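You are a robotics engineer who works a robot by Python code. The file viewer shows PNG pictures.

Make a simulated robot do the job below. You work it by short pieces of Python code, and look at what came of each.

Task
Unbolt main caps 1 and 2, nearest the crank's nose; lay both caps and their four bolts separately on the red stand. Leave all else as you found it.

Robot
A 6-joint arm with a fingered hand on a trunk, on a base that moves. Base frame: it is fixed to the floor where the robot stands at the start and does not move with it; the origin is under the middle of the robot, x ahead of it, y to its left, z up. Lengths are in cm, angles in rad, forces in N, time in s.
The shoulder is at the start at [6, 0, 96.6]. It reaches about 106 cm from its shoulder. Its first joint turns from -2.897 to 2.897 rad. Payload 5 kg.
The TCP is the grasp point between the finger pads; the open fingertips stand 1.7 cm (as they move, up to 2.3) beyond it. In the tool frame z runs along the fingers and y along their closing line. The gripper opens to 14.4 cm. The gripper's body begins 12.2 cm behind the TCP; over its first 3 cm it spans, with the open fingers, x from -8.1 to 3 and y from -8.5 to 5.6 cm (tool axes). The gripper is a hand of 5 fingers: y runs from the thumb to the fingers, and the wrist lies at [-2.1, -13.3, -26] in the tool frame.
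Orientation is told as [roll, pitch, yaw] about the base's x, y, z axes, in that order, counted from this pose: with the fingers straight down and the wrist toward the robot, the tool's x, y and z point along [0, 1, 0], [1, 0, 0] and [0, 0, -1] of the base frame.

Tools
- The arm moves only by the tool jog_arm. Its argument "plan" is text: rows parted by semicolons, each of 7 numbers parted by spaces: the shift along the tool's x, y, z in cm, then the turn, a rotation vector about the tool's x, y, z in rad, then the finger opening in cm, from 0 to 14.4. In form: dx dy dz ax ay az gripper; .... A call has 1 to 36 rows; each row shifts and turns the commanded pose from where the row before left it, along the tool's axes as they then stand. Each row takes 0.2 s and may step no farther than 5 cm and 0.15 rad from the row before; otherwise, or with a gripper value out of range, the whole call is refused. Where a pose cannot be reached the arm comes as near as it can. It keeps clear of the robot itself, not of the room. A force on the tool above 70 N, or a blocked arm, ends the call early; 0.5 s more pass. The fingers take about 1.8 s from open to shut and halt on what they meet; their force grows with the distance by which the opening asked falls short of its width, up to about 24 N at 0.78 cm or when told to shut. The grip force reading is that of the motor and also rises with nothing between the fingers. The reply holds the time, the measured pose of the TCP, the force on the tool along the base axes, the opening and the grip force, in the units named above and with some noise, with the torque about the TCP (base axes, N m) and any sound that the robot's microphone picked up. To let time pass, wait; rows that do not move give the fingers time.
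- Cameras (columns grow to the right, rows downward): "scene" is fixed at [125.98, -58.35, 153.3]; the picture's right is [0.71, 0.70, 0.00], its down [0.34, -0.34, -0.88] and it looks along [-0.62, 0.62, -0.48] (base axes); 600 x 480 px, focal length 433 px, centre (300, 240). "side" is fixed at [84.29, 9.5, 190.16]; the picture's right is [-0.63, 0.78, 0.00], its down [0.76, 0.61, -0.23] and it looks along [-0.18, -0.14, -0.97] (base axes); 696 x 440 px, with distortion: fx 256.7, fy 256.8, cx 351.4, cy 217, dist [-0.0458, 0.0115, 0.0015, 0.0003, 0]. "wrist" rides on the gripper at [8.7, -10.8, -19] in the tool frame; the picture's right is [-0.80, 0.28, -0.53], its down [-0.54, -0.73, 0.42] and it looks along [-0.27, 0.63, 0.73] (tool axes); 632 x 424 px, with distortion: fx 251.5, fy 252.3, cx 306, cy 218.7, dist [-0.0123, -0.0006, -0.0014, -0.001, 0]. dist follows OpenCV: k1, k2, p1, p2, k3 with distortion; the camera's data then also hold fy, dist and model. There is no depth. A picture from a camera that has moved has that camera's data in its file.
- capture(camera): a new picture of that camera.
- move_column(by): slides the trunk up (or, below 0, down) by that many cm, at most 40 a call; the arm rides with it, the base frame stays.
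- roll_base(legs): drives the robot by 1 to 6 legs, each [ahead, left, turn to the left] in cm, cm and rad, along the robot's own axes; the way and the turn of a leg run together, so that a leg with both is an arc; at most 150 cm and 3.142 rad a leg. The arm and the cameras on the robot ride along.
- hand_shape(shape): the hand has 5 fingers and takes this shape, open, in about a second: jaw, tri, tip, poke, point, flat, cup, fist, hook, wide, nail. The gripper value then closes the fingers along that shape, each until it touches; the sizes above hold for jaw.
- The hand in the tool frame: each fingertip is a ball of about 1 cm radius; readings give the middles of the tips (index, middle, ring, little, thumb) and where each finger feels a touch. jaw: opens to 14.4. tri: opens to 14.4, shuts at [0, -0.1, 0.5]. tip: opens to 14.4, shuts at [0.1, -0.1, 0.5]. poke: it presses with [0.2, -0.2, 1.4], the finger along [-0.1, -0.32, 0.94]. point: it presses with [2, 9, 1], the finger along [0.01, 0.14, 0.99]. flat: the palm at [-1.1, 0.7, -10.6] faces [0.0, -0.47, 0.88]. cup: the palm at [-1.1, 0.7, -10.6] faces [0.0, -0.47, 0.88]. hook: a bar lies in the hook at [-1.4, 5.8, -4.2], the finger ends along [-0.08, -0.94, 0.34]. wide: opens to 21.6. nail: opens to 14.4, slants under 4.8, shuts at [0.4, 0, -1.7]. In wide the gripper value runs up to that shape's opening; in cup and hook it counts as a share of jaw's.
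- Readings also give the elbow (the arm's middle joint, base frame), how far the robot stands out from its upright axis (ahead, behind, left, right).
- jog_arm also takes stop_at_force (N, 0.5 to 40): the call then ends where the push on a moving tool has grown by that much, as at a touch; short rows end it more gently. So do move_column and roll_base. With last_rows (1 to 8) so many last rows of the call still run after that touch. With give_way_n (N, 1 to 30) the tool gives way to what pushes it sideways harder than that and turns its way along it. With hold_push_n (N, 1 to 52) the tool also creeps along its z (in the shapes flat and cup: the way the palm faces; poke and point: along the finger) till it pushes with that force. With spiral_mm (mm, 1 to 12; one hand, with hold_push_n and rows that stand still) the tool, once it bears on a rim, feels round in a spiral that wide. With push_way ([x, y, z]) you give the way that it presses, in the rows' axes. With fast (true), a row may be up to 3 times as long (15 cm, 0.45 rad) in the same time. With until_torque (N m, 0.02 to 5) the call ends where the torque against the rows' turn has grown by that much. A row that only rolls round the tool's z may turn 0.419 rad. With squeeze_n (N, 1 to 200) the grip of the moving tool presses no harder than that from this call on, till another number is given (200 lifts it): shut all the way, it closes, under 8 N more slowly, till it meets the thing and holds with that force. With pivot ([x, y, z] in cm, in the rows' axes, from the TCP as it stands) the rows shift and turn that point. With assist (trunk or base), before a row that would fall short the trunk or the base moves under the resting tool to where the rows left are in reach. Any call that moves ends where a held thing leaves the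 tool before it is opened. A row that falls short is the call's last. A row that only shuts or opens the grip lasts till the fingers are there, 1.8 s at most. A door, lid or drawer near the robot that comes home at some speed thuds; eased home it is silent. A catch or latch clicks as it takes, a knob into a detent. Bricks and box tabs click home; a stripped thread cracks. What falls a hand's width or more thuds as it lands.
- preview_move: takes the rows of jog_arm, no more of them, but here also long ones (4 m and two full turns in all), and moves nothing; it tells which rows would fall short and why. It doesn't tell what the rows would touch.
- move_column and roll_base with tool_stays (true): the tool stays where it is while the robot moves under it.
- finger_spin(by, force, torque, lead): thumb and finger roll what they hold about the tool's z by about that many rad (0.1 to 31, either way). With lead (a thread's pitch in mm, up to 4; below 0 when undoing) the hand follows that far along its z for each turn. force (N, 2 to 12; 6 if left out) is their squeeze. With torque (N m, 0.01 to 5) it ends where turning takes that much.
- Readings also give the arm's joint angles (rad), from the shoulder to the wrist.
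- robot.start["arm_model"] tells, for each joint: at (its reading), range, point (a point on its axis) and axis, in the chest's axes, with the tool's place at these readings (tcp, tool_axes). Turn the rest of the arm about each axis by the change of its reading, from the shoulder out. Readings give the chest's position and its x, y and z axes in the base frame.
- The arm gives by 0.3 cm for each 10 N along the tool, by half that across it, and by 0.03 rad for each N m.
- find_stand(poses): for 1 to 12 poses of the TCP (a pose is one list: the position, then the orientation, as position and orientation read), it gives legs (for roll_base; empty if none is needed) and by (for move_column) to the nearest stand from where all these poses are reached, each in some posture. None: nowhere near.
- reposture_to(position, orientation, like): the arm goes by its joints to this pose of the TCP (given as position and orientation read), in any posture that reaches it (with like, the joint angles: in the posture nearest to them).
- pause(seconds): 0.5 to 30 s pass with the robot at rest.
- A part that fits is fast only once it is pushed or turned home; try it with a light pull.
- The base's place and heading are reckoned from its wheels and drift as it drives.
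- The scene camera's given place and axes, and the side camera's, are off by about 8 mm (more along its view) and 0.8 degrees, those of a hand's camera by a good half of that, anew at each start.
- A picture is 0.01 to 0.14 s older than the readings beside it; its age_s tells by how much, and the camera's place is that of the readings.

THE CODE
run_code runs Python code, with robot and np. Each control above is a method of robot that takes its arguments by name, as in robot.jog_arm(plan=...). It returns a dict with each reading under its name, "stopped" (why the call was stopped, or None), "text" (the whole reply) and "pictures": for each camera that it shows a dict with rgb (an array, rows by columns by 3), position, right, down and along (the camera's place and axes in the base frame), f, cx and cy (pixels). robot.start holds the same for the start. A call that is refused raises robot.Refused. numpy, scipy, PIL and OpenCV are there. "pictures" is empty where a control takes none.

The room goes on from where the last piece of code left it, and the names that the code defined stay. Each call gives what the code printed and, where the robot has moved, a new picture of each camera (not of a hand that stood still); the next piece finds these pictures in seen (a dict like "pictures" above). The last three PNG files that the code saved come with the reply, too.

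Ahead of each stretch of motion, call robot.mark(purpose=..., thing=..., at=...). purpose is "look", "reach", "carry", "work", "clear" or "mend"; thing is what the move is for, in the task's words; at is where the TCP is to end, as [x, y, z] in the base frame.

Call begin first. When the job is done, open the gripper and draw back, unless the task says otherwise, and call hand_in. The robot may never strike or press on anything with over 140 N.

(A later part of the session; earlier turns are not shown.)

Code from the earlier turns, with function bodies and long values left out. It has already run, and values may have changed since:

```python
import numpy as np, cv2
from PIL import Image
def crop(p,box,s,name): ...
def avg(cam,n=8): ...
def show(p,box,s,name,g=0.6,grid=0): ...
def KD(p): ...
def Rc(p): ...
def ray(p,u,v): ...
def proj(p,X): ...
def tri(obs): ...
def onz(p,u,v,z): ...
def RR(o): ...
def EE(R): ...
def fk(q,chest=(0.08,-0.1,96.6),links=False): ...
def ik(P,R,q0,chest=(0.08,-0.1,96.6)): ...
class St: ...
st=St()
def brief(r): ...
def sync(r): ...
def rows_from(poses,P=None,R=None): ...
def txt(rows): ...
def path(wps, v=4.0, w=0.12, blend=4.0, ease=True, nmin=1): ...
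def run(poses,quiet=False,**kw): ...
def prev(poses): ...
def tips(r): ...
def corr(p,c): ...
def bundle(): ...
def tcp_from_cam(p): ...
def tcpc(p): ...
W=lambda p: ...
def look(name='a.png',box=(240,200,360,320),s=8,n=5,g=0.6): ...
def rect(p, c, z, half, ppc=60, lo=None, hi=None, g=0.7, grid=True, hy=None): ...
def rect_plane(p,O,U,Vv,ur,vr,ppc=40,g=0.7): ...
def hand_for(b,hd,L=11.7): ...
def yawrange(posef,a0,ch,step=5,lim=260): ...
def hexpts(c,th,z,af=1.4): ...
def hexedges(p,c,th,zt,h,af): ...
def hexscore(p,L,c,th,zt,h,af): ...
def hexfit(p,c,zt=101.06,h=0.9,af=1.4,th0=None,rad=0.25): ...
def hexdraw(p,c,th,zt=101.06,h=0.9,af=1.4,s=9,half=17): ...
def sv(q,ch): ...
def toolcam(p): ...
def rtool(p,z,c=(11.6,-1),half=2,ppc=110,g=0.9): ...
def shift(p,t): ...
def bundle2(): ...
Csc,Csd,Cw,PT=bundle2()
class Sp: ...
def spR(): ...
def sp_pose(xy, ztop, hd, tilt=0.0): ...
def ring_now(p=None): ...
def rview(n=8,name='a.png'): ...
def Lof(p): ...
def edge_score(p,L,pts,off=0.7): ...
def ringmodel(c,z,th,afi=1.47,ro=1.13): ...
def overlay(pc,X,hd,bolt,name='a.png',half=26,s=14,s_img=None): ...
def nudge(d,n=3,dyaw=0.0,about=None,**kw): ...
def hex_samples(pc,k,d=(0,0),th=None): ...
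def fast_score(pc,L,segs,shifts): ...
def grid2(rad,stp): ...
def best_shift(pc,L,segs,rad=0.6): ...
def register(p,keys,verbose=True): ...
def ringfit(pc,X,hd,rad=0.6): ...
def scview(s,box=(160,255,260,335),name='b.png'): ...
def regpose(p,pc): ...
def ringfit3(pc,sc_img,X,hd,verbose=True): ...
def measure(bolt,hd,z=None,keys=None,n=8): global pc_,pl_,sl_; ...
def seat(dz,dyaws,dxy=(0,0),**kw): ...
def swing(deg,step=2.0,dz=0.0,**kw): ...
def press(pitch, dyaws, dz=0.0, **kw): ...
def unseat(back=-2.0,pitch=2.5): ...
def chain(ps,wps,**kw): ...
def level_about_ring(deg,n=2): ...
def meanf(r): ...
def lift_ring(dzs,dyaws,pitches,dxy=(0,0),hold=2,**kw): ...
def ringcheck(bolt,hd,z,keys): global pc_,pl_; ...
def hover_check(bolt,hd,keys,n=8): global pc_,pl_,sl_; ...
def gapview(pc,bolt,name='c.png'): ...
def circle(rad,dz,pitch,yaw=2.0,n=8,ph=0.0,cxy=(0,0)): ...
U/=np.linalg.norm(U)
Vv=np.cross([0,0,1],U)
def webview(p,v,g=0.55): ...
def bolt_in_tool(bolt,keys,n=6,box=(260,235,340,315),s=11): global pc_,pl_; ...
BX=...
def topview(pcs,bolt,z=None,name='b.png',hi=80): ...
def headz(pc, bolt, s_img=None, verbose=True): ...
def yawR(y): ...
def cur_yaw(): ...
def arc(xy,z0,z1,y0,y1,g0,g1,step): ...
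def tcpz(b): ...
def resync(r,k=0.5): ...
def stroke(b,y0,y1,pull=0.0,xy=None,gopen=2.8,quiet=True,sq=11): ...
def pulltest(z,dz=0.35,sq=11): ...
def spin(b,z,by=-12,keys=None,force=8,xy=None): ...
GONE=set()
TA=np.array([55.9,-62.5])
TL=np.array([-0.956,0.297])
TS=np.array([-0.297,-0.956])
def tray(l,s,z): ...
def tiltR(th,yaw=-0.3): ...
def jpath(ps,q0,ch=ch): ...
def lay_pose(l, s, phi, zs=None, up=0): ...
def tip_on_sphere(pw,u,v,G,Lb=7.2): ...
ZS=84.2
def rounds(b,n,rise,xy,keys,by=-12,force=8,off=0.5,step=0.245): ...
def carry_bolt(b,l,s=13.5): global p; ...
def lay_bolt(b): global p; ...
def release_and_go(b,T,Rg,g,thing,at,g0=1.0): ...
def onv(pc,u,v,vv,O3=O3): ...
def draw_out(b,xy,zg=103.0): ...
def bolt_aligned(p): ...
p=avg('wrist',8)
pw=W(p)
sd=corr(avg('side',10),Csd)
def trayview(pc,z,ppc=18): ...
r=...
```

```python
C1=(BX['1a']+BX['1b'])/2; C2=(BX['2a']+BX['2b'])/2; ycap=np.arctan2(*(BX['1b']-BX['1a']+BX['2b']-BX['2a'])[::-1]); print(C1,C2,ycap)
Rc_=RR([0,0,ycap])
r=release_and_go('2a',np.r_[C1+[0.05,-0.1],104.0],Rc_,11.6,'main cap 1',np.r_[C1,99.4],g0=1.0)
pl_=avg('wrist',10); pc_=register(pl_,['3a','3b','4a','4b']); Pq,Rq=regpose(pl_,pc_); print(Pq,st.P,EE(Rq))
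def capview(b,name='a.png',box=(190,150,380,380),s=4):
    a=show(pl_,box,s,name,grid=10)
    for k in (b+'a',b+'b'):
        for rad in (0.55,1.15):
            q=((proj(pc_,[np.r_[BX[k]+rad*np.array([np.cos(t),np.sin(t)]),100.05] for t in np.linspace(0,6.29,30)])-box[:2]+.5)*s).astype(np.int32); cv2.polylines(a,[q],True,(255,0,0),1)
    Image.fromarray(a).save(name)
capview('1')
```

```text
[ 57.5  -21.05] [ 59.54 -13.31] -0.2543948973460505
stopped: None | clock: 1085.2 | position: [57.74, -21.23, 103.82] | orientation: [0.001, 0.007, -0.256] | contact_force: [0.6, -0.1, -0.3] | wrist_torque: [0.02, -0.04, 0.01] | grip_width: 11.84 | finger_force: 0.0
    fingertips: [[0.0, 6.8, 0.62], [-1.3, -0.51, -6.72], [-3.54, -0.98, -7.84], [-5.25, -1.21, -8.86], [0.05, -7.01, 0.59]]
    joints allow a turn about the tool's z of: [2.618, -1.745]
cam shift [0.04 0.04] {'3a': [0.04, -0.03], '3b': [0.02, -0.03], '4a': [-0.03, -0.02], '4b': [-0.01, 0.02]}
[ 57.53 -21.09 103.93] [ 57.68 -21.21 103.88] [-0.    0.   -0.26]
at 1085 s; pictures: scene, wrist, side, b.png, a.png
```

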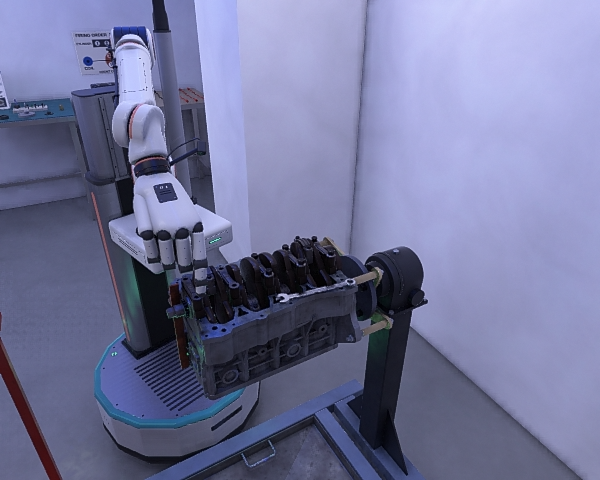

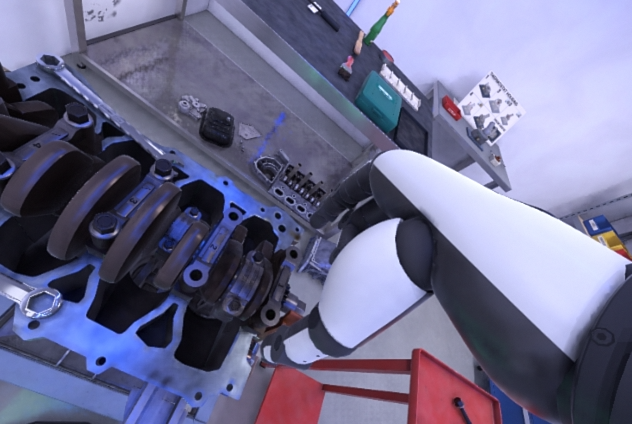

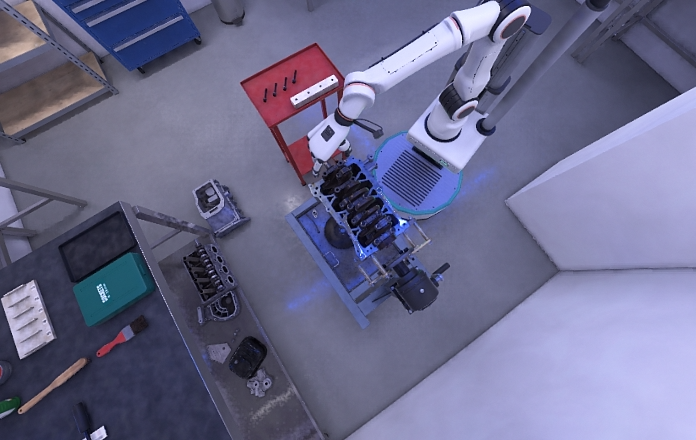

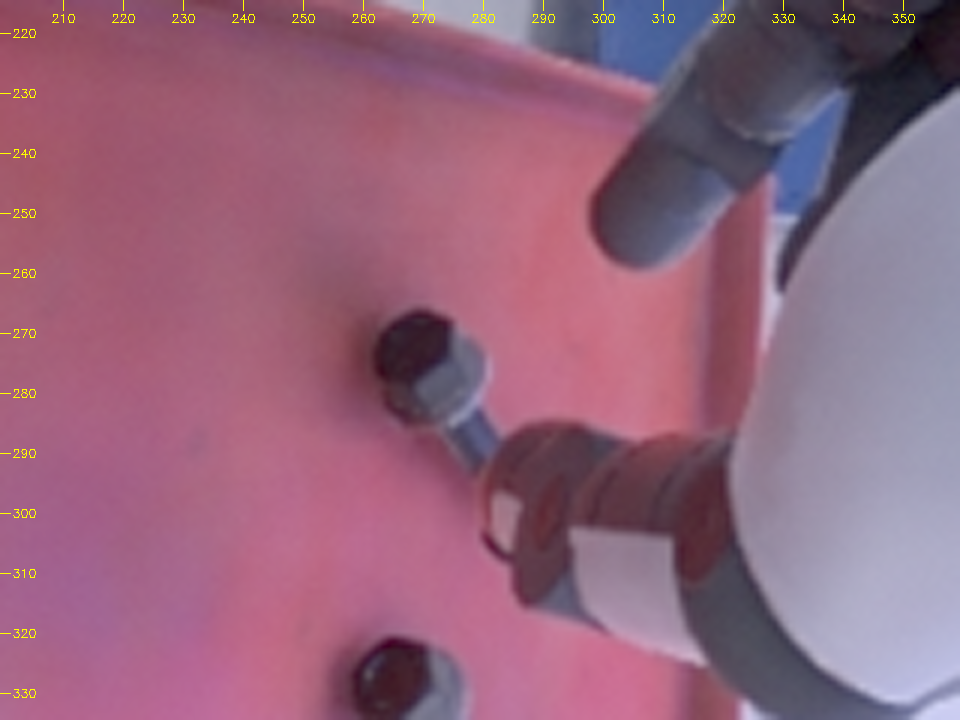

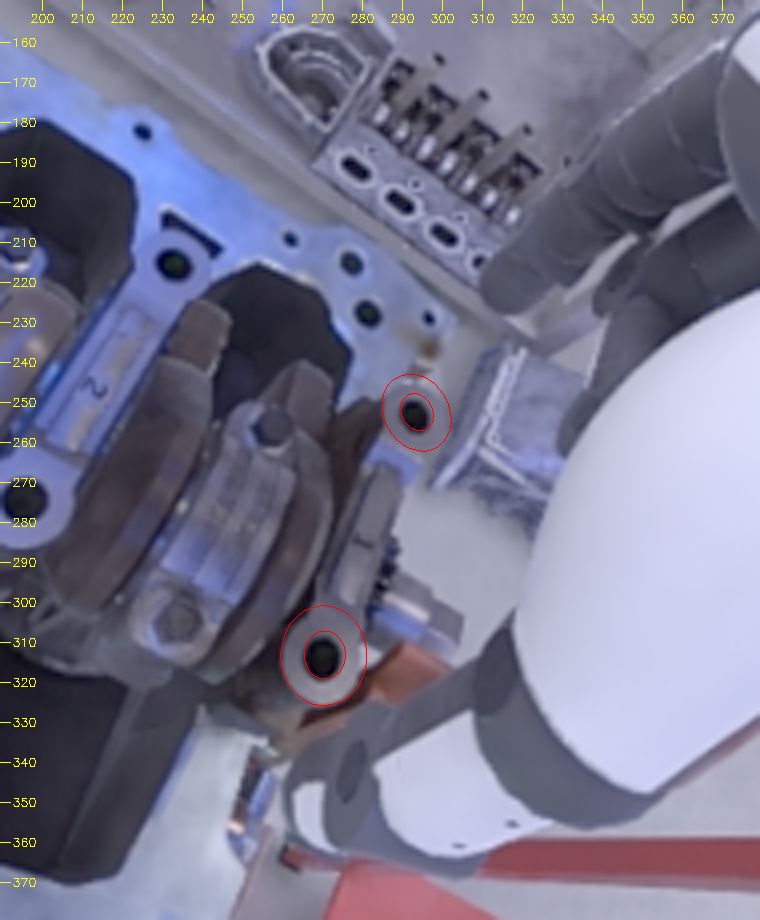

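```python
xy=st.P[:2]+(C1-Pq[:2])*0.8+0.05*U[:2]*0
robot.mark(purpose='reach',thing='main cap 1',at=np.r_[C1,99.3].round(1).tolist())
r=run([(np.r_[xy,z],Rc_,g) for z,g in [(103.4,11.6),(102.6,11.5),(101.8,11.4),(101.0,11.2),(100.3,11.0),(99.7,10.9),(99.3,10.8)]],stop_at_force=3)
if not r['stopped']:
    a=st.P.copy()
    r=run([(a,Rc_,10.0),(a,Rc_,8.0),(a,Rc_,8.0),(a,Rc_,8.0)],squeeze_n=22)
    robot.mark(purpose='carry',thing='main cap 1',at=np.r_[C1,110].round(1).tolist())
    r=run([(a+[0,0,z],Rc_,8.0) for z in (0.15,0.3,0.45,0.6,0.6,0.6,0.6)])
pl_=avg('wrist',6); pc_=register(pl_,['3a','3b','4a','4b']); Pq,Rq=regpose(pl_,pc_); print(Pq,st.P); capview('1')
```

```text
stopped: None | clock: 1087.4 | position: [57.59, -21.25, 99.34] | orientation: [0.001, 0.007, -0.255] | contact_force: [-0.1, 0.6, 0.3] | wrist_torque: [-0.01, 0.0, 0.01] | grip_width: 11.02 | finger_force: 0.0
    fingertips: [[0.07, 6.44, 0.58], [-1.3, -0.51, -6.72], [-3.52, -1.0, -7.94], [-5.16, -1.21, -8.8], [-0.04, -6.54, 0.47]]
    joints allow a turn about the tool's z of: [0.0, -1.92]
stopped: None | clock: 1090.1 | position: [57.55, -21.22, 99.38] | orientation: [0.0, 0.006, -0.256] | contact_force: [-1.0, 0.4, 0.2] | wrist_torque: [0.01, 0.09, -0.04] | grip_width: 8.8 | finger_force: 22.3
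    mean force: [-0.45, 0.26, 0.06]
    fingertips: [[0.05, 5.43, 0.56], [-1.37, -0.5, -8.24], [-3.55, -0.91, -9.09], [-5.19, -0.91, -9.89], [0.05, -5.59, 0.41]]
    touch: [[-0.07, 4.64, 0.64], -, -, -, [0.03, -4.84, 0.43]]
    joints allow a turn about the tool's z of: [0.0, -1.92]
stopped: None | clock: 1091.7 | position: [57.76, -21.17, 99.87] | orientation: [0.0, 0.005, -0.255] | contact_force: [-1.4, 0.6, -3.9] | wrist_torque: [0.0, 0.0, 0.0] | grip_width: 8.79 | finger_force: 22.0
    mean force: [-0.27, 0.19, -4.1]
    fingertips: [[0.05, 5.43, 0.56], [-1.33, -0.26, -8.35], [-3.67, -0.65, -9.36], [-5.15, -0.8, -9.92], [0.05, -5.59, 0.41]]
    touch: [[-0.03, 4.69, 0.54], -, -, -, [-0.05, -4.88, 0.41]]
    joints allow a turn about the tool's z of: [0.0, -1.92]
cam shift [0.19 0.17] {'3a': [0.09, -0.01], '3b': [-0.03, 0.03], '4a': [-0.21, -0.21], '4b': [-0.09, -0.04]}
[ 57.72 -21.04  99.64] [ 57.65 -21.18  99.9 ]
at 1092 s; pictures: scene, wrist, side, a.png
```

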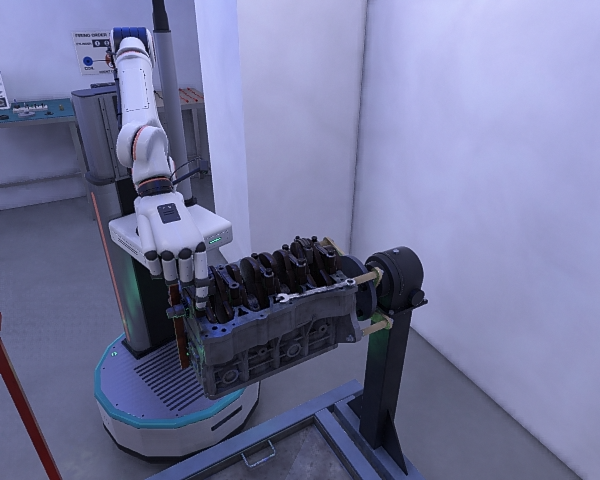

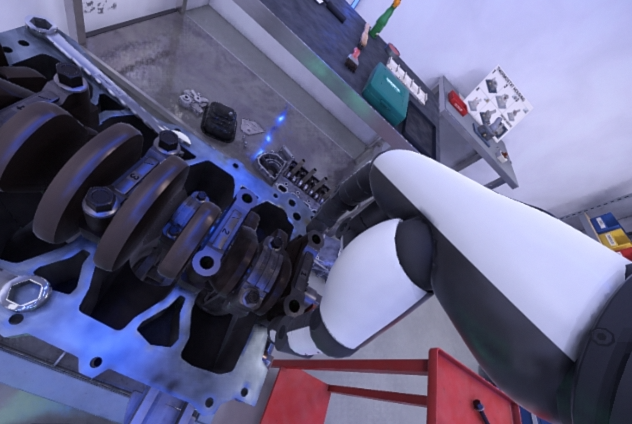

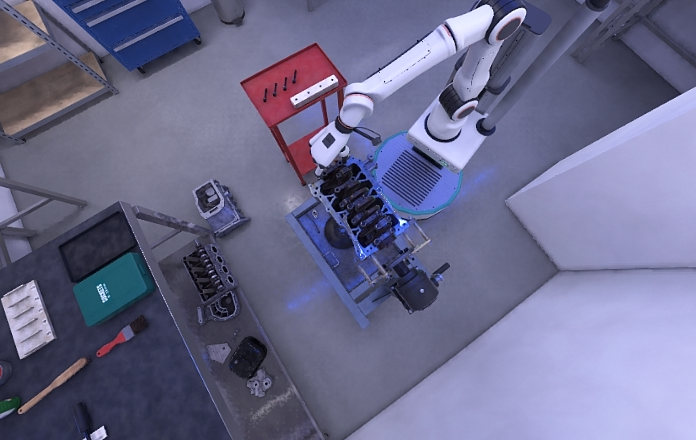

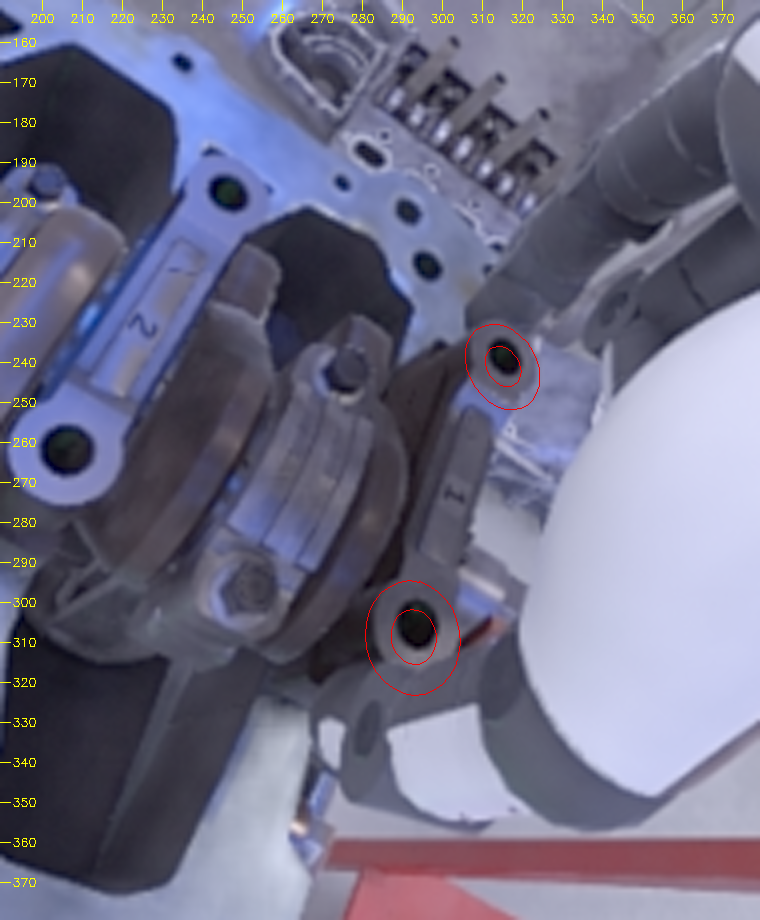

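```python
a=st.P.copy()
robot.mark(purpose='carry',thing='main cap 1',at=(a+[0,0,8]).round(1).tolist())
r=run([(a+[0,0,z],Rc_,8.0) for z in np.arange(0.5,8.1,0.5)]+[(a+[0,0,8],Rc_,8.0)]*2,stop_at_force=6)
p=avg('wrist',6); show(p,(190,150,380,380),4,'a.png',grid=10)
s=avg('scene',8); show(s,(150,230,260,340),8,'b.png',grid=10)
```

```text
stopped: None | clock: 1095.6 | position: [57.59, -21.15, 107.96] | orientation: [0.0, 0.005, -0.257] | contact_force: [0.5, 0.8, -3.5] | wrist_torque: [-0.01, 0.03, 0.0] | grip_width: 8.75 | finger_force: 22.1
    mean force: [0.18, 0.25, -3.97]
    fingertips: [[0.05, 5.43, 0.56], [-1.33, -0.26, -8.35], [-3.67, -0.65, -9.36], [-5.15, -0.8, -9.92], [0.05, -5.59, 0.41]]
    touch: [[-0.1, 4.86, 0.64], -, -, -, [-0.02, -4.82, 0.42]]
    joints allow a turn about the tool's z of: [2.443, -1.745]
at 1096 s; pictures: scene, wrist, side, a.png, b.png
```

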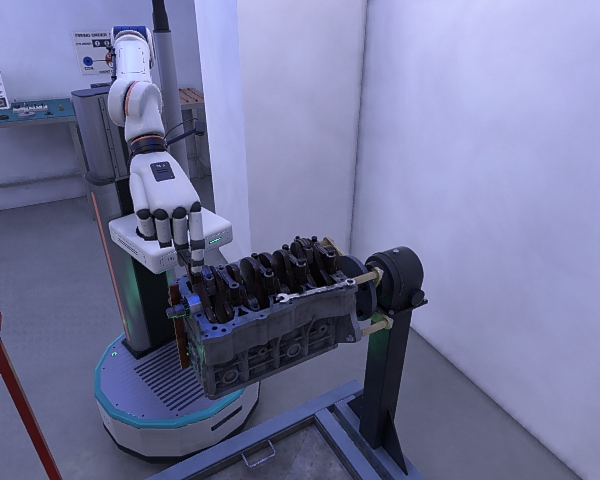

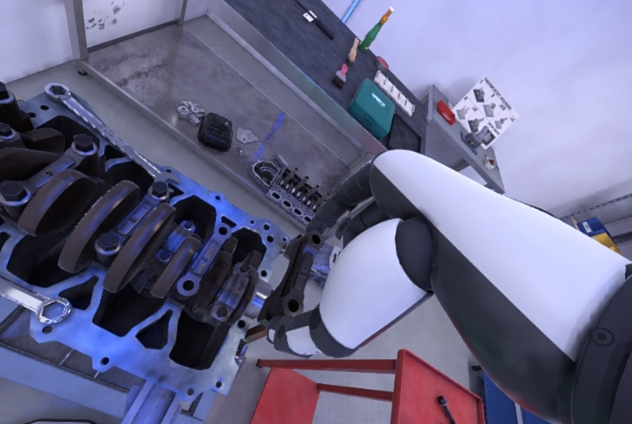

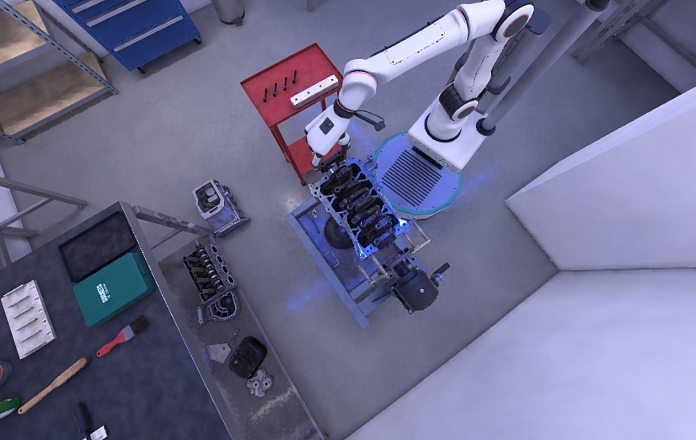

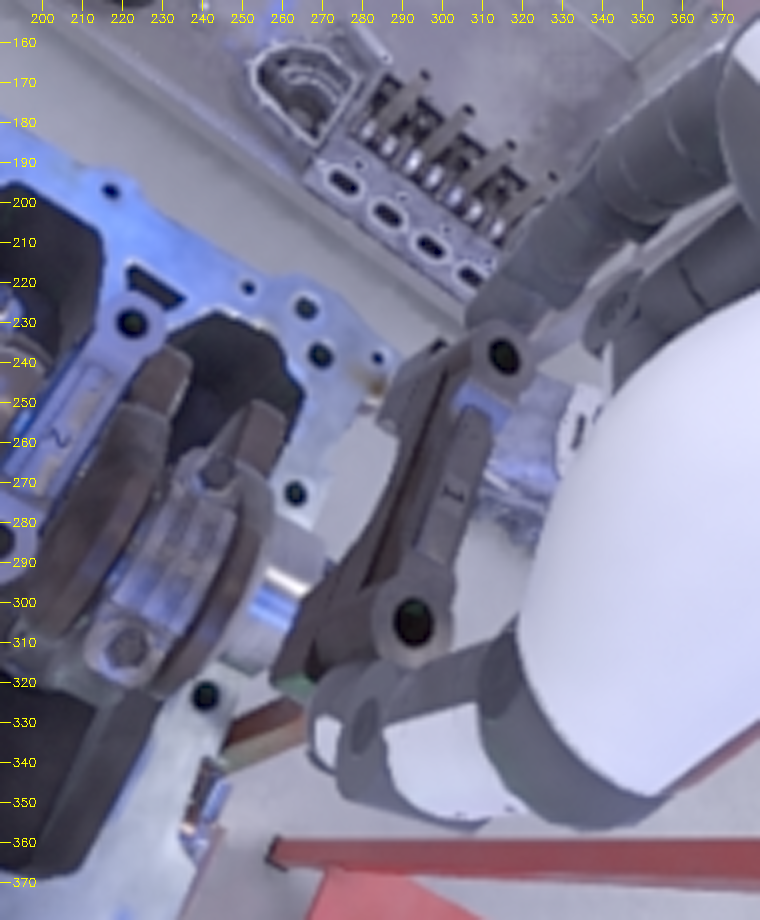

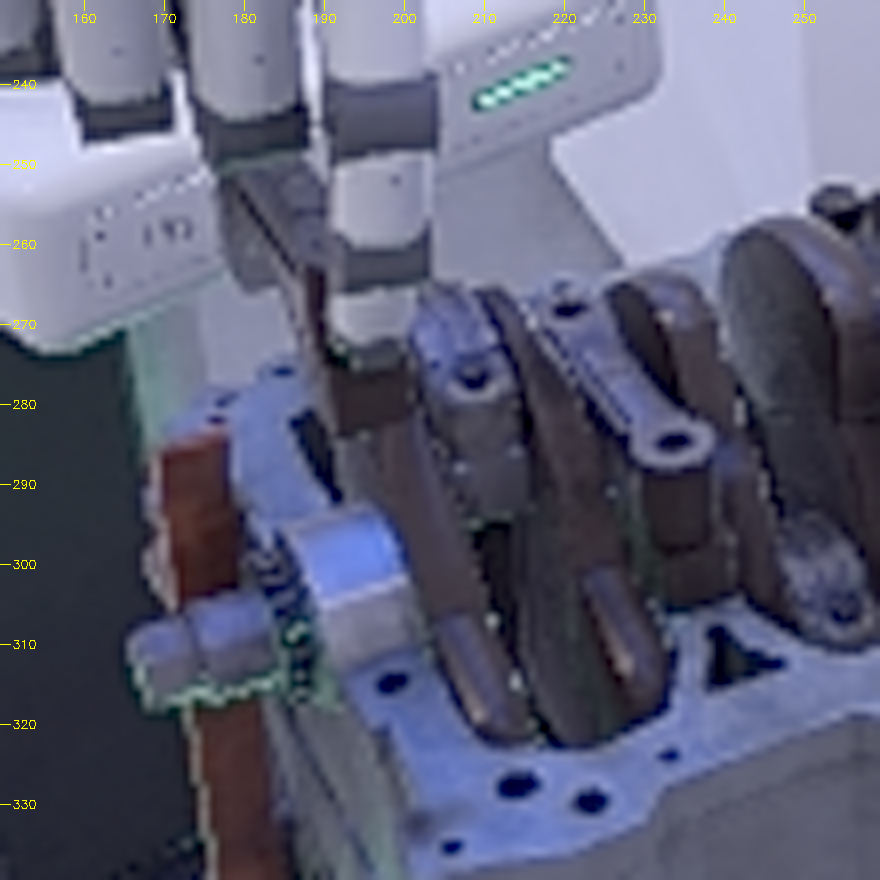

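```python
Rtray=RR([0,0,-0.30])
def carry_cap(name,l,s):
    a=st.P.copy(); T=tray(l,s,ZS+4.08+1.6)
    robot.mark(purpose='carry',thing=name,at=tray(l,s,ZS+4.08).round(1).tolist())
    f=(-33-a[1])/(T[1]-a[1]); mid=a+f*(T-a); mid[2]=111
    ps=path([(np.r_[a[:2],110.5],st.R,8.0),(mid,st.R,8.0),(T+[0.6,0.8,8],Rtray,8.0),(T,Rtray,8.0)],v=3.2,w=0.1,blend=5)
    J=jpath(ps,st.last['joint angles']); print(len(ps),'ik err',J[:,-1].max(),'max step',np.abs(np.diff(J,axis=0)).max(0))
    r=run(ps+[ps[-1]]*2); return r
r=carry_cap('main cap 1',35,21)
p=avg('wrist',4); show(p,(150,120,450,400),3,'a.png',grid=20)
```

```text
27 ik err 0.0 max step [0.07 0.08 0.   0.11 0.05 0.05 0.1  0.  ]
stopped: None | clock: 1102.3 | position: [16.13, -72.16, 90.08] | orientation: [0.0, 0.002, -0.298] | contact_force: [1.3, -0.4, -4.1] | wrist_torque: [-0.01, 0.0, 0.0] | grip_width: 8.72 | finger_force: 21.7
    mean force: [-0.05, -0.13, -4.39]
    fingertips: [[0.05, 5.43, 0.56], [-1.33, -0.26, -8.35], [-3.67, -0.65, -9.36], [-5.15, -0.8, -9.92], [0.02, -5.49, 0.37]]
    touch: [[0.0, 4.71, 0.57], -, -, -, [0.07, -4.7, 0.39]]
    joints allow a turn about the tool's z of: [0.873, -0.349]
at 1102 s; pictures: scene, wrist, side, a.png
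```

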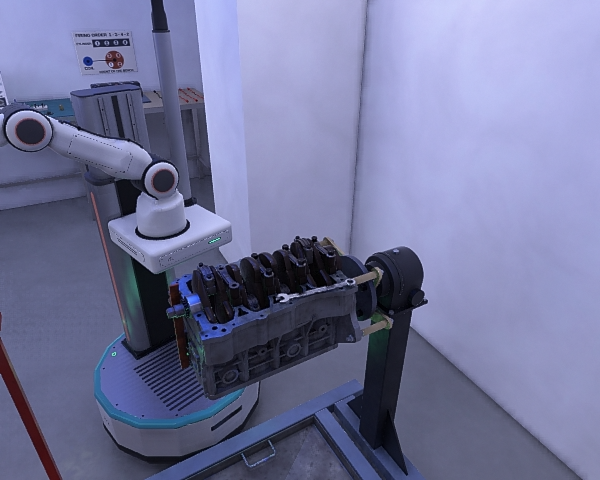

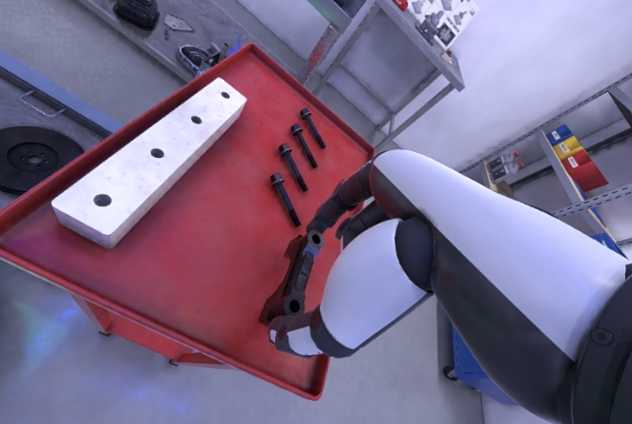

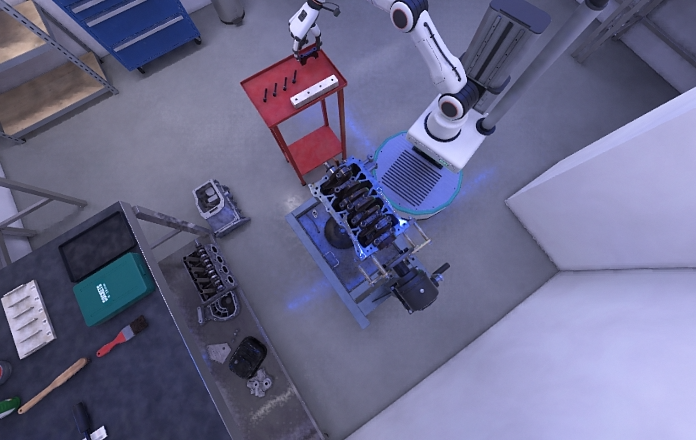

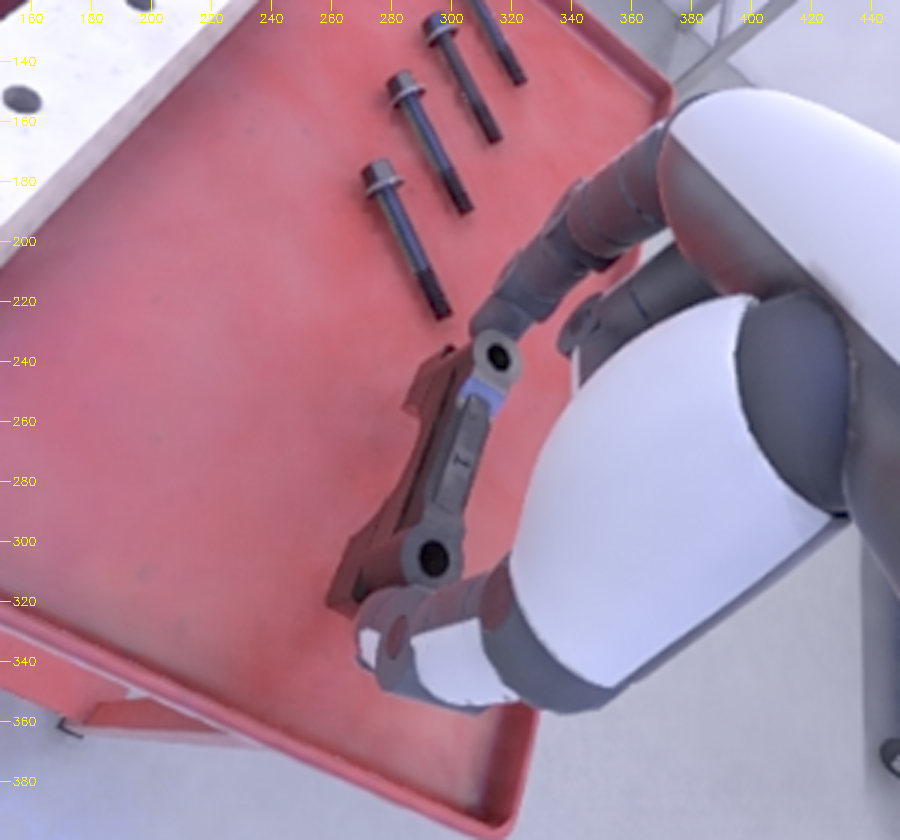

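```python
pw=W(p); Pq,Rq=tcpc(p)
def LS(X): return np.array([(X[:2]-TA)@TL,(X[:2]-TA)@TS])
print('tcp',LS(Pq),'bolt end',LS(onz(pw,297.5,225,84.6)),'rim',LS(onz(pw,240,367,85.8)))
def set_cap(name):
    a=st.P.copy()
    robot.mark(purpose='carry',thing=name,at=np.r_[a[:2],ZS+4.08].round(1).tolist())
    r=run([(a-[0,0,z],st.R,8.0) for z in [0.4,0.8,1.1]+list(np.arange(1.3,2.8,0.15))],stop_at_force=4)
    return r
r=set_cap('main cap 1')
p=avg('wrist',4); show(p,(190,150,380,380),4,'a.png',grid=10)
```

```text
tcp [35.27 20.9 ] bolt end [26.85 20.53] rim [43.98 20.2 ]
stopped: stopped in row 12: the force on the tool changed by as much as was asked; the commanded pose now lies on the row's line, as far along as the tool got | clock: 1105.1 | position: [16.13, -72.05, 88.05] | orientation: [0.0, 0.004, -0.298] | contact_force: [-0.2, -0.9, -2.7] | wrist_torque: [0.0, 0.08, 0.0] | grip_width: 8.74 | finger_force: 21.8
    fingertips: [[0.05, 5.43, 0.56], [-1.33, -0.26, -8.35], [-3.67, -0.65, -9.36], [-5.15, -0.8, -9.92], [0.02, -5.49, 0.37]]
    touch: [[-0.02, 4.75, 0.6], -, -, -, [-0.01, -4.73, 0.46]]
    joints allow a turn about the tool's z of: [0.873, -0.349]
    stopped in row 12: the force on the tool changed by as much as was asked; the commanded pose now lies on the row's line, as far along as the tool got
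at 1105 s; pictures: scene, wrist, side, a.png
```

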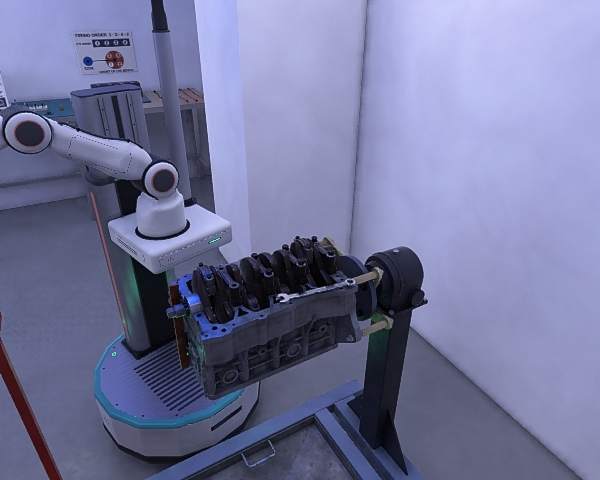

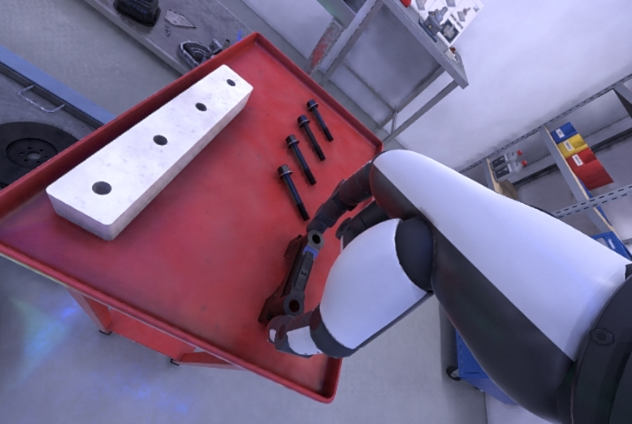

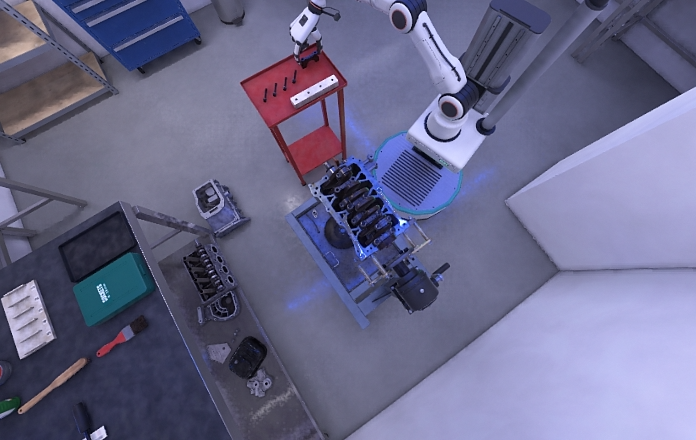

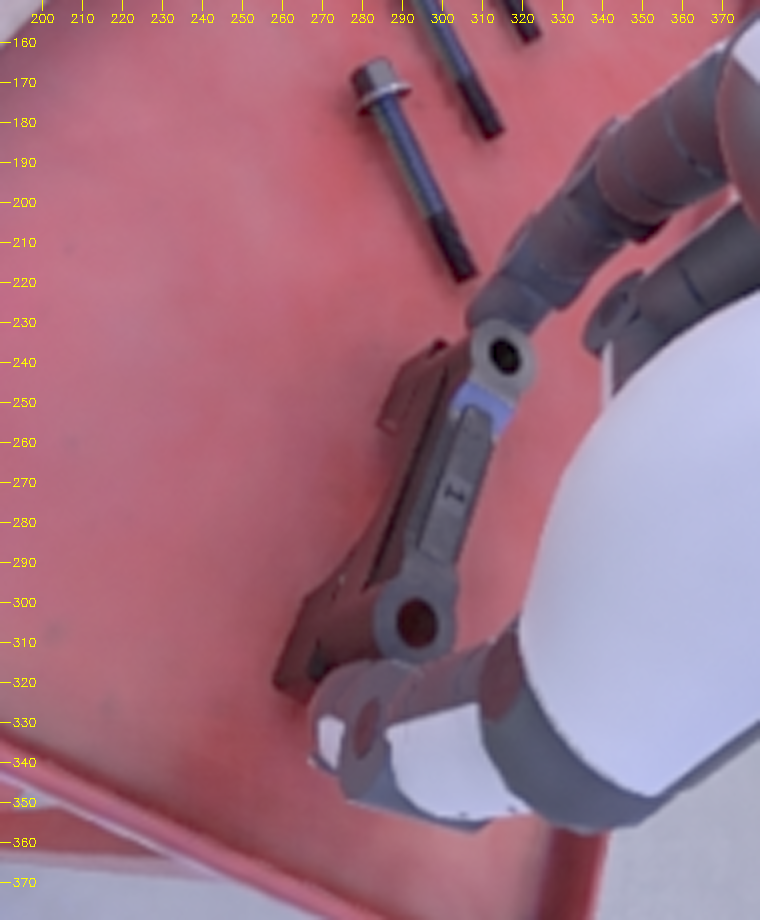

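```python
def release_cap(name):
    a=st.P.copy(); b=a-[0,0,0.08]
    robot.mark(purpose='clear',thing=name,at=(a+[0,0,5]).round(1).tolist())
    r=run([(b,st.R,8.0),(b,st.R,8.7),(b,st.R,9.3),(b,st.R,10.0),(b,st.R,10.7),(a+[0,0,0.4],st.R,11.2),(a+[0,0,1.3],st.R,11.3),(a+[0,0,2.8],st.R,11.3),(a+[0,0,4.6],st.R,11.3)],quiet=True)
    pb=avg('wrist',1); show(pb,(190,150,380,380),4,'b.png',grid=10); return a
a=release_cap('main cap 1')
T=np.r_[C2+[0.1,-0.12],104.3]
robot.mark(purpose='reach',thing='main cap 2',at=np.r_[C2,99.4].round(1).tolist())
f=(-36-a[1])/(T[1]-a[1]); mid=a+f*(T-a); mid[2]=108.5
ps=path([(a+[2,3,11],st.R,11.3),(mid,Rc_,11.3),(T+[0,0,4],Rc_,11.3),(T,Rc_,11.3)],v=3.6,w=0.1,blend=5)
r=run(ps+[ps[-1]]); resync(r,0.7)
pl_=avg('wrist',10); pc_=register(pl_,['3a','3b','4a','4b']); Pq,Rq=regpose(pl_,pc_); print(Pq,st.P,EE(Rq)); capview('2')
```

```text
stopped: None | clock: 1114.2 | position: [59.69, -13.71, 104.29] | orientation: [-0.003, 0.0, -0.258] | contact_force: [0.3, 1.0, 1.2] | wrist_torque: [0.0, 0.02, 0.01] | grip_width: 11.32 | finger_force: 0.1
    fingertips: [[0.02, 6.55, 0.6], [-1.33, -0.46, -6.64], [-3.62, -0.93, -7.87], [-5.08, -1.23, -8.7], [0.1, -6.78, 0.49]]
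    joints allow a turn about the tool's z of: [2.443, -1.92]
cam shift [-0.06  0.14] {'3a': [0.0, -0.04], '3b': [0.0, -0.01], '4a': [0.0, 0.04], '4b': [0.01, 0.02]}
[ 59.66 -13.48 104.3 ] [ 59.67 -13.64 104.27] [-0.   -0.   -0.26]
at 1114 s; pictures: scene, wrist, side, b.png, a.png
```

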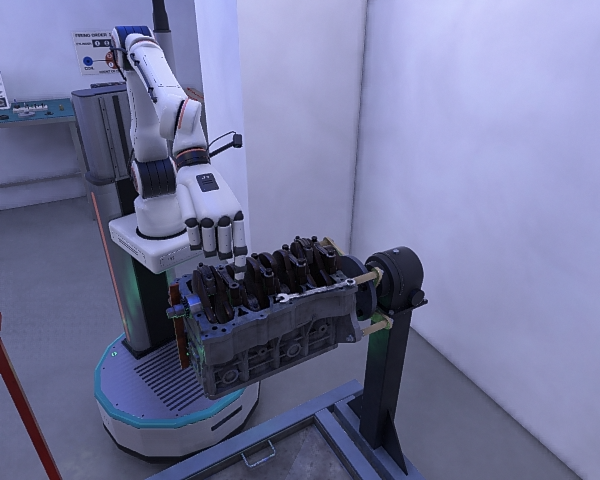

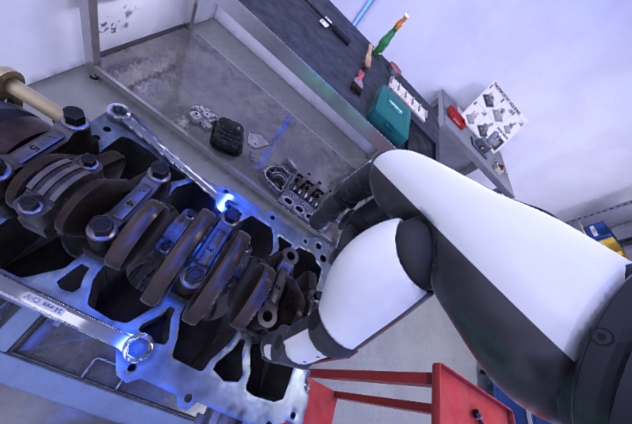

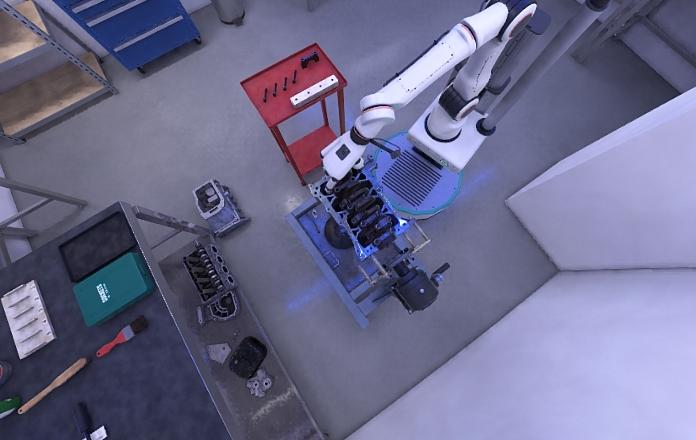

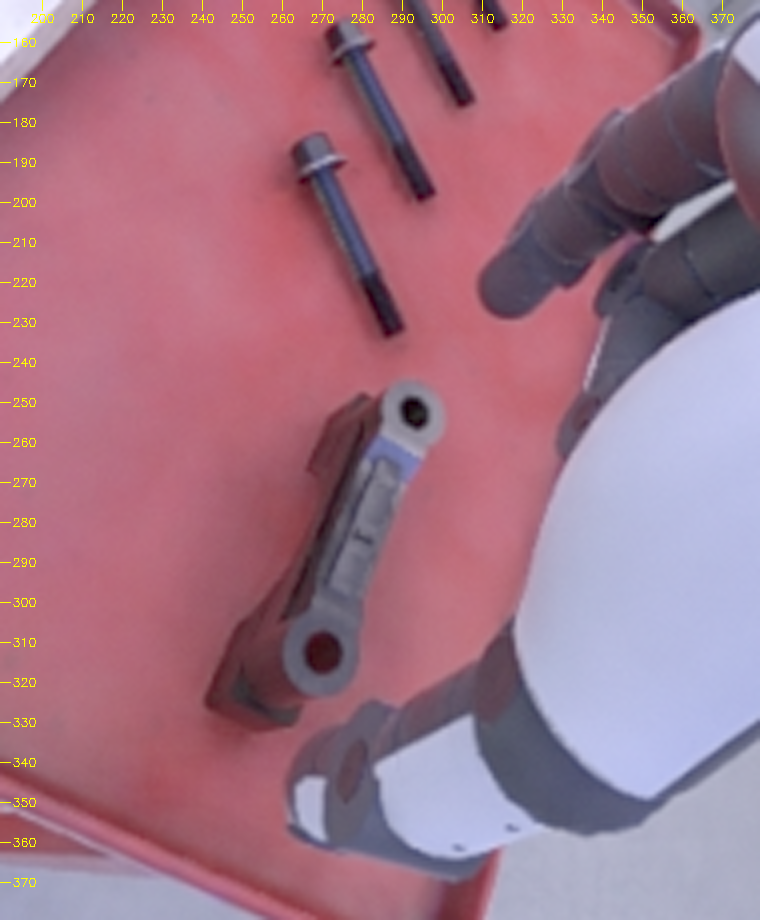

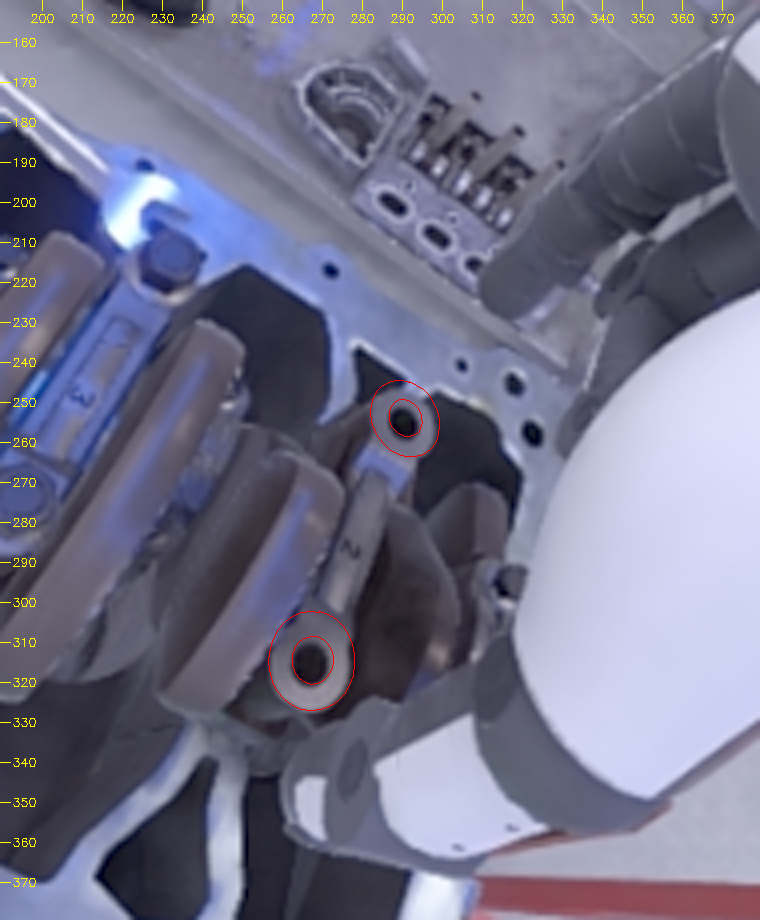

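```python
xy=st.P[:2]+(C2-Pq[:2])*0.85-0.02*Vv[:2]
robot.mark(purpose='reach',thing='main cap 2',at=np.r_[C2,99.4].round(1).tolist())
r=run([(np.r_[xy,z],Rc_,g) for z,g in [(103.7,11.3),(102.8,11.3),(101.9,11.3),(101.1,11.2),(100.4,11.0),(99.8,10.9),(99.4,10.8)]],stop_at_force=3)
if not r['stopped']:
    a=st.P.copy()
    r=run([(a,Rc_,10.0),(a,Rc_,8.0),(a,Rc_,8.0)],squeeze_n=22)
    robot.mark(purpose='carry',thing='main cap 2',at=np.r_[C2,110].round(1).tolist())
    r=run([(a+[0,0,z],Rc_,8.0) for z in (0.15,0.3,0.45,0.6,0.6,0.6)])
    if abs(meanf(r)[2]+4)<2 and r['grip_width']>8.4:
        a=st.P.copy(); r=run([(a+[0,0,z],Rc_,8.0) for z in np.arange(0.5,8.6,0.5)]+[(a+[0,0,8.5],Rc_,8.0)]*2,stop_at_force=6)
p=avg('wrist',6); show(p,(190,150,380,380),4,'a.png',grid=10)
```

```text
stopped: None | clock: 1116.7 | position: [59.53, -13.36, 99.5] | orientation: [-0.006, 0.0, -0.258] | contact_force: [0.1, 0.0, -1.1] | wrist_torque: [0.01, 0.01, 0.03] | grip_width: 11.07 | finger_force: 0.0
    fingertips: [[0.0, 6.44, 0.62], [-1.33, -0.46, -6.64], [-3.64, -1.01, -7.81], [-5.23, -1.12, -8.82], [0.02, -6.53, 0.52]]
    joints allow a turn about the tool's z of: [0.0, 0.0]
stopped: None | clock: 1118.4 | position: [59.55, -13.36, 99.47] | orientation: [-0.005, -0.003, -0.257] | contact_force: [-0.1, 0.3, -0.5] | wrist_torque: [-0.03, -0.06, -0.03] | grip_width: 8.92 | finger_force: 22.1
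    mean force: [0.11, -0.11, 0.05]
    fingertips: [[0.01, 5.37, 0.55], [-1.26, -0.51, -7.98], [-3.59, -0.95, -9.05], [-5.16, -0.87, -9.72], [0.02, -5.63, 0.31]]
    touch: [[0.0, 4.7, 0.55], -, -, -, [-0.03, -4.83, 0.4]]
    joints allow a turn about the tool's z of: [0.0, 0.0]
stopped: None | clock: 1119.9 | position: [59.63, -13.39, 100.0] | orientation: [-0.005, -0.001, -0.257] | contact_force: [0.6, 0.0, -3.8] | wrist_torque: [0.0, 0.04, -0.02] | grip_width: 8.92 | finger_force: 22.0
    mean force: [-0.16, -0.51, -4.32]
    fingertips: [[0.01, 5.37, 0.55], [-1.38, -0.38, -8.27], [-3.63, -0.58, -9.36], [-5.18, -0.8, -10.03], [0.02, -5.63, 0.31]]
    touch: [[0.02, 4.69, 0.6], -, -, -, [0.01, -4.78, 0.47]]
    joints allow a turn about the tool's z of: [0.0, 0.0]
stopped: None | clock: 1123.9 | position: [59.52, -13.48, 108.5] | orientation: [-0.005, 0.0, -0.258] | contact_force: [-0.3, -0.9, -3.3] | wrist_torque: [0.02, 0.0, 0.0] | grip_width: 8.92 | finger_force: 21.6
    mean force: [0.18, -0.3, -4.36]
    fingertips: [[0.01, 5.37, 0.55], [-1.38, -0.38, -8.27], [-3.63, -0.58, -9.36], [-5.18, -0.8, -10.03], [-0.02, -5.64, 0.51]]
    touch: [[-0.03, 4.69, 0.63], -, -, -, [-0.02, -4.83, 0.5]]
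    joints allow a turn about the tool's z of: [2.269, -1.92]
at 1124 s; pictures: scene, wrist, side, a.png
```

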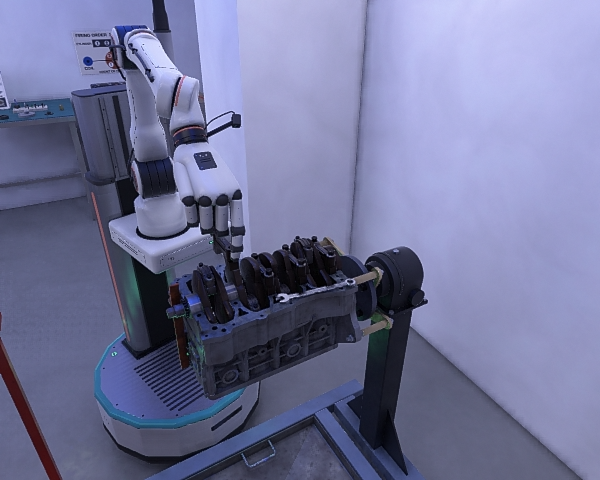

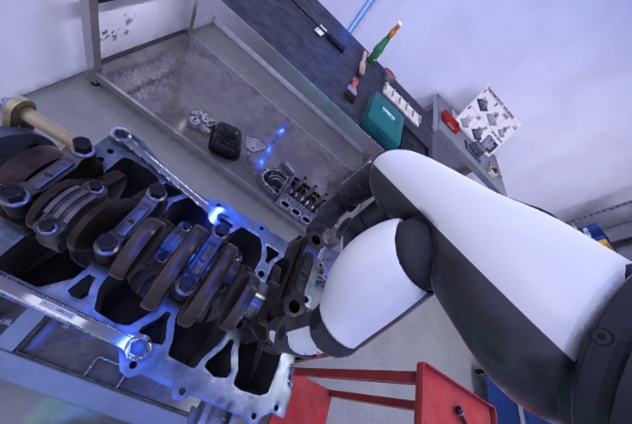

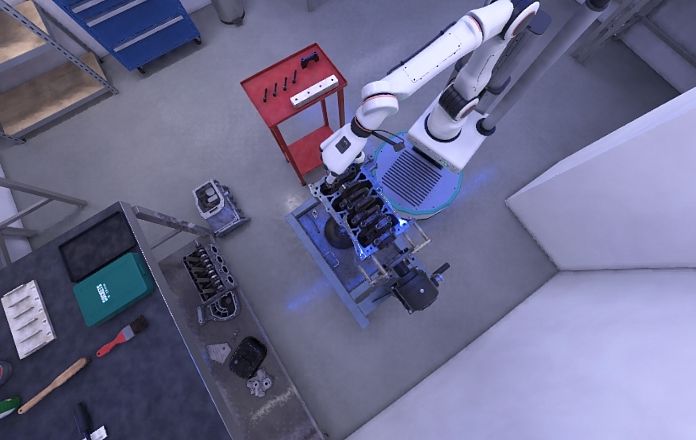

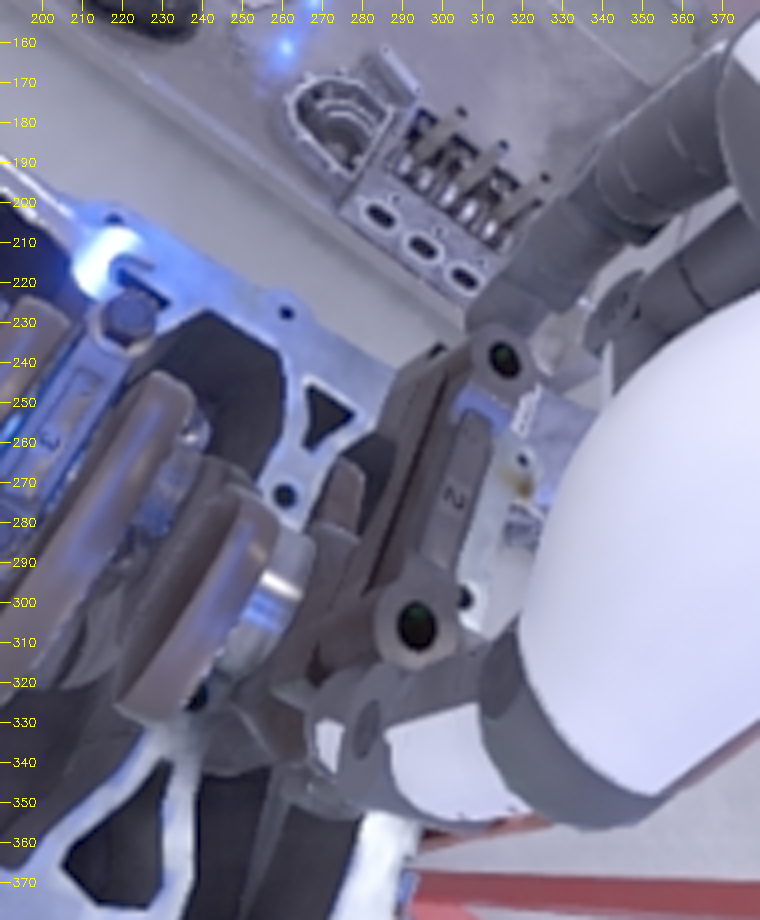

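```python
r=carry_cap('main cap 2',35,13.5)
if not r['stopped'] and abs(meanf(r)[2]+4.2)<1.5:
    r=set_cap('main cap 2')
p=avg('wrist',4); show(p,(150,120,450,400),3,'a.png',grid=20)
```

```text
27 ik err 0.0 max step [0.08 0.07 0.   0.07 0.06 0.04 0.11 0.  ]
stopped: None | clock: 1130.6 | position: [18.29, -64.98, 89.99] | orientation: [0.005, 0.0, -0.302] | contact_force: [0.0, -0.1, -4.7] | wrist_torque: [-0.01, 0.02, 0.03] | grip_width: 8.82 | finger_force: 22.2
    mean force: [-0.09, -0.26, -3.96]
    fingertips: [[0.01, 5.39, 0.61], [-1.38, -0.38, -8.27], [-3.63, -0.58, -9.36], [-5.18, -0.8, -10.03], [-0.04, -5.59, 0.44]]
    touch: [[0.02, 4.66, 0.6], -, -, -, [0.04, -4.78, 0.38]]
    joints allow a turn about the tool's z of: [0.873, -0.873]
stopped: stopped in row 10: the force on the tool changed by as much as was asked; the commanded pose now lies on the row's line, as far along as the tool got | clock: 1133.2 | position: [18.38, -64.79, 88.22] | orientation: [0.005, -0.002, -0.302] | contact_force: [0.5, -0.6, -4.3] | wrist_torque: [-0.04, -0.02, 0.0] | grip_width: 8.83 | finger_force: 22.6
    fingertips: [[0.01, 5.39, 0.61], [-1.38, -0.38, -8.27], [-3.63, -0.58, -9.36], [-5.18, -0.8, -10.03], [-0.04, -5.59, 0.44]]
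    touch: [[0.0, 4.69, 0.58], -, -, -, [-0.01, -4.81, 0.39]]
    joints allow a turn about the tool's z of: [0.873, -0.873]
    stopped in row 10: the force on the tool changed by as much as was asked; the commanded pose now lies on the row's line, as far along as the tool got
at 1133 s; pictures: scene, wrist, side, a.png
```

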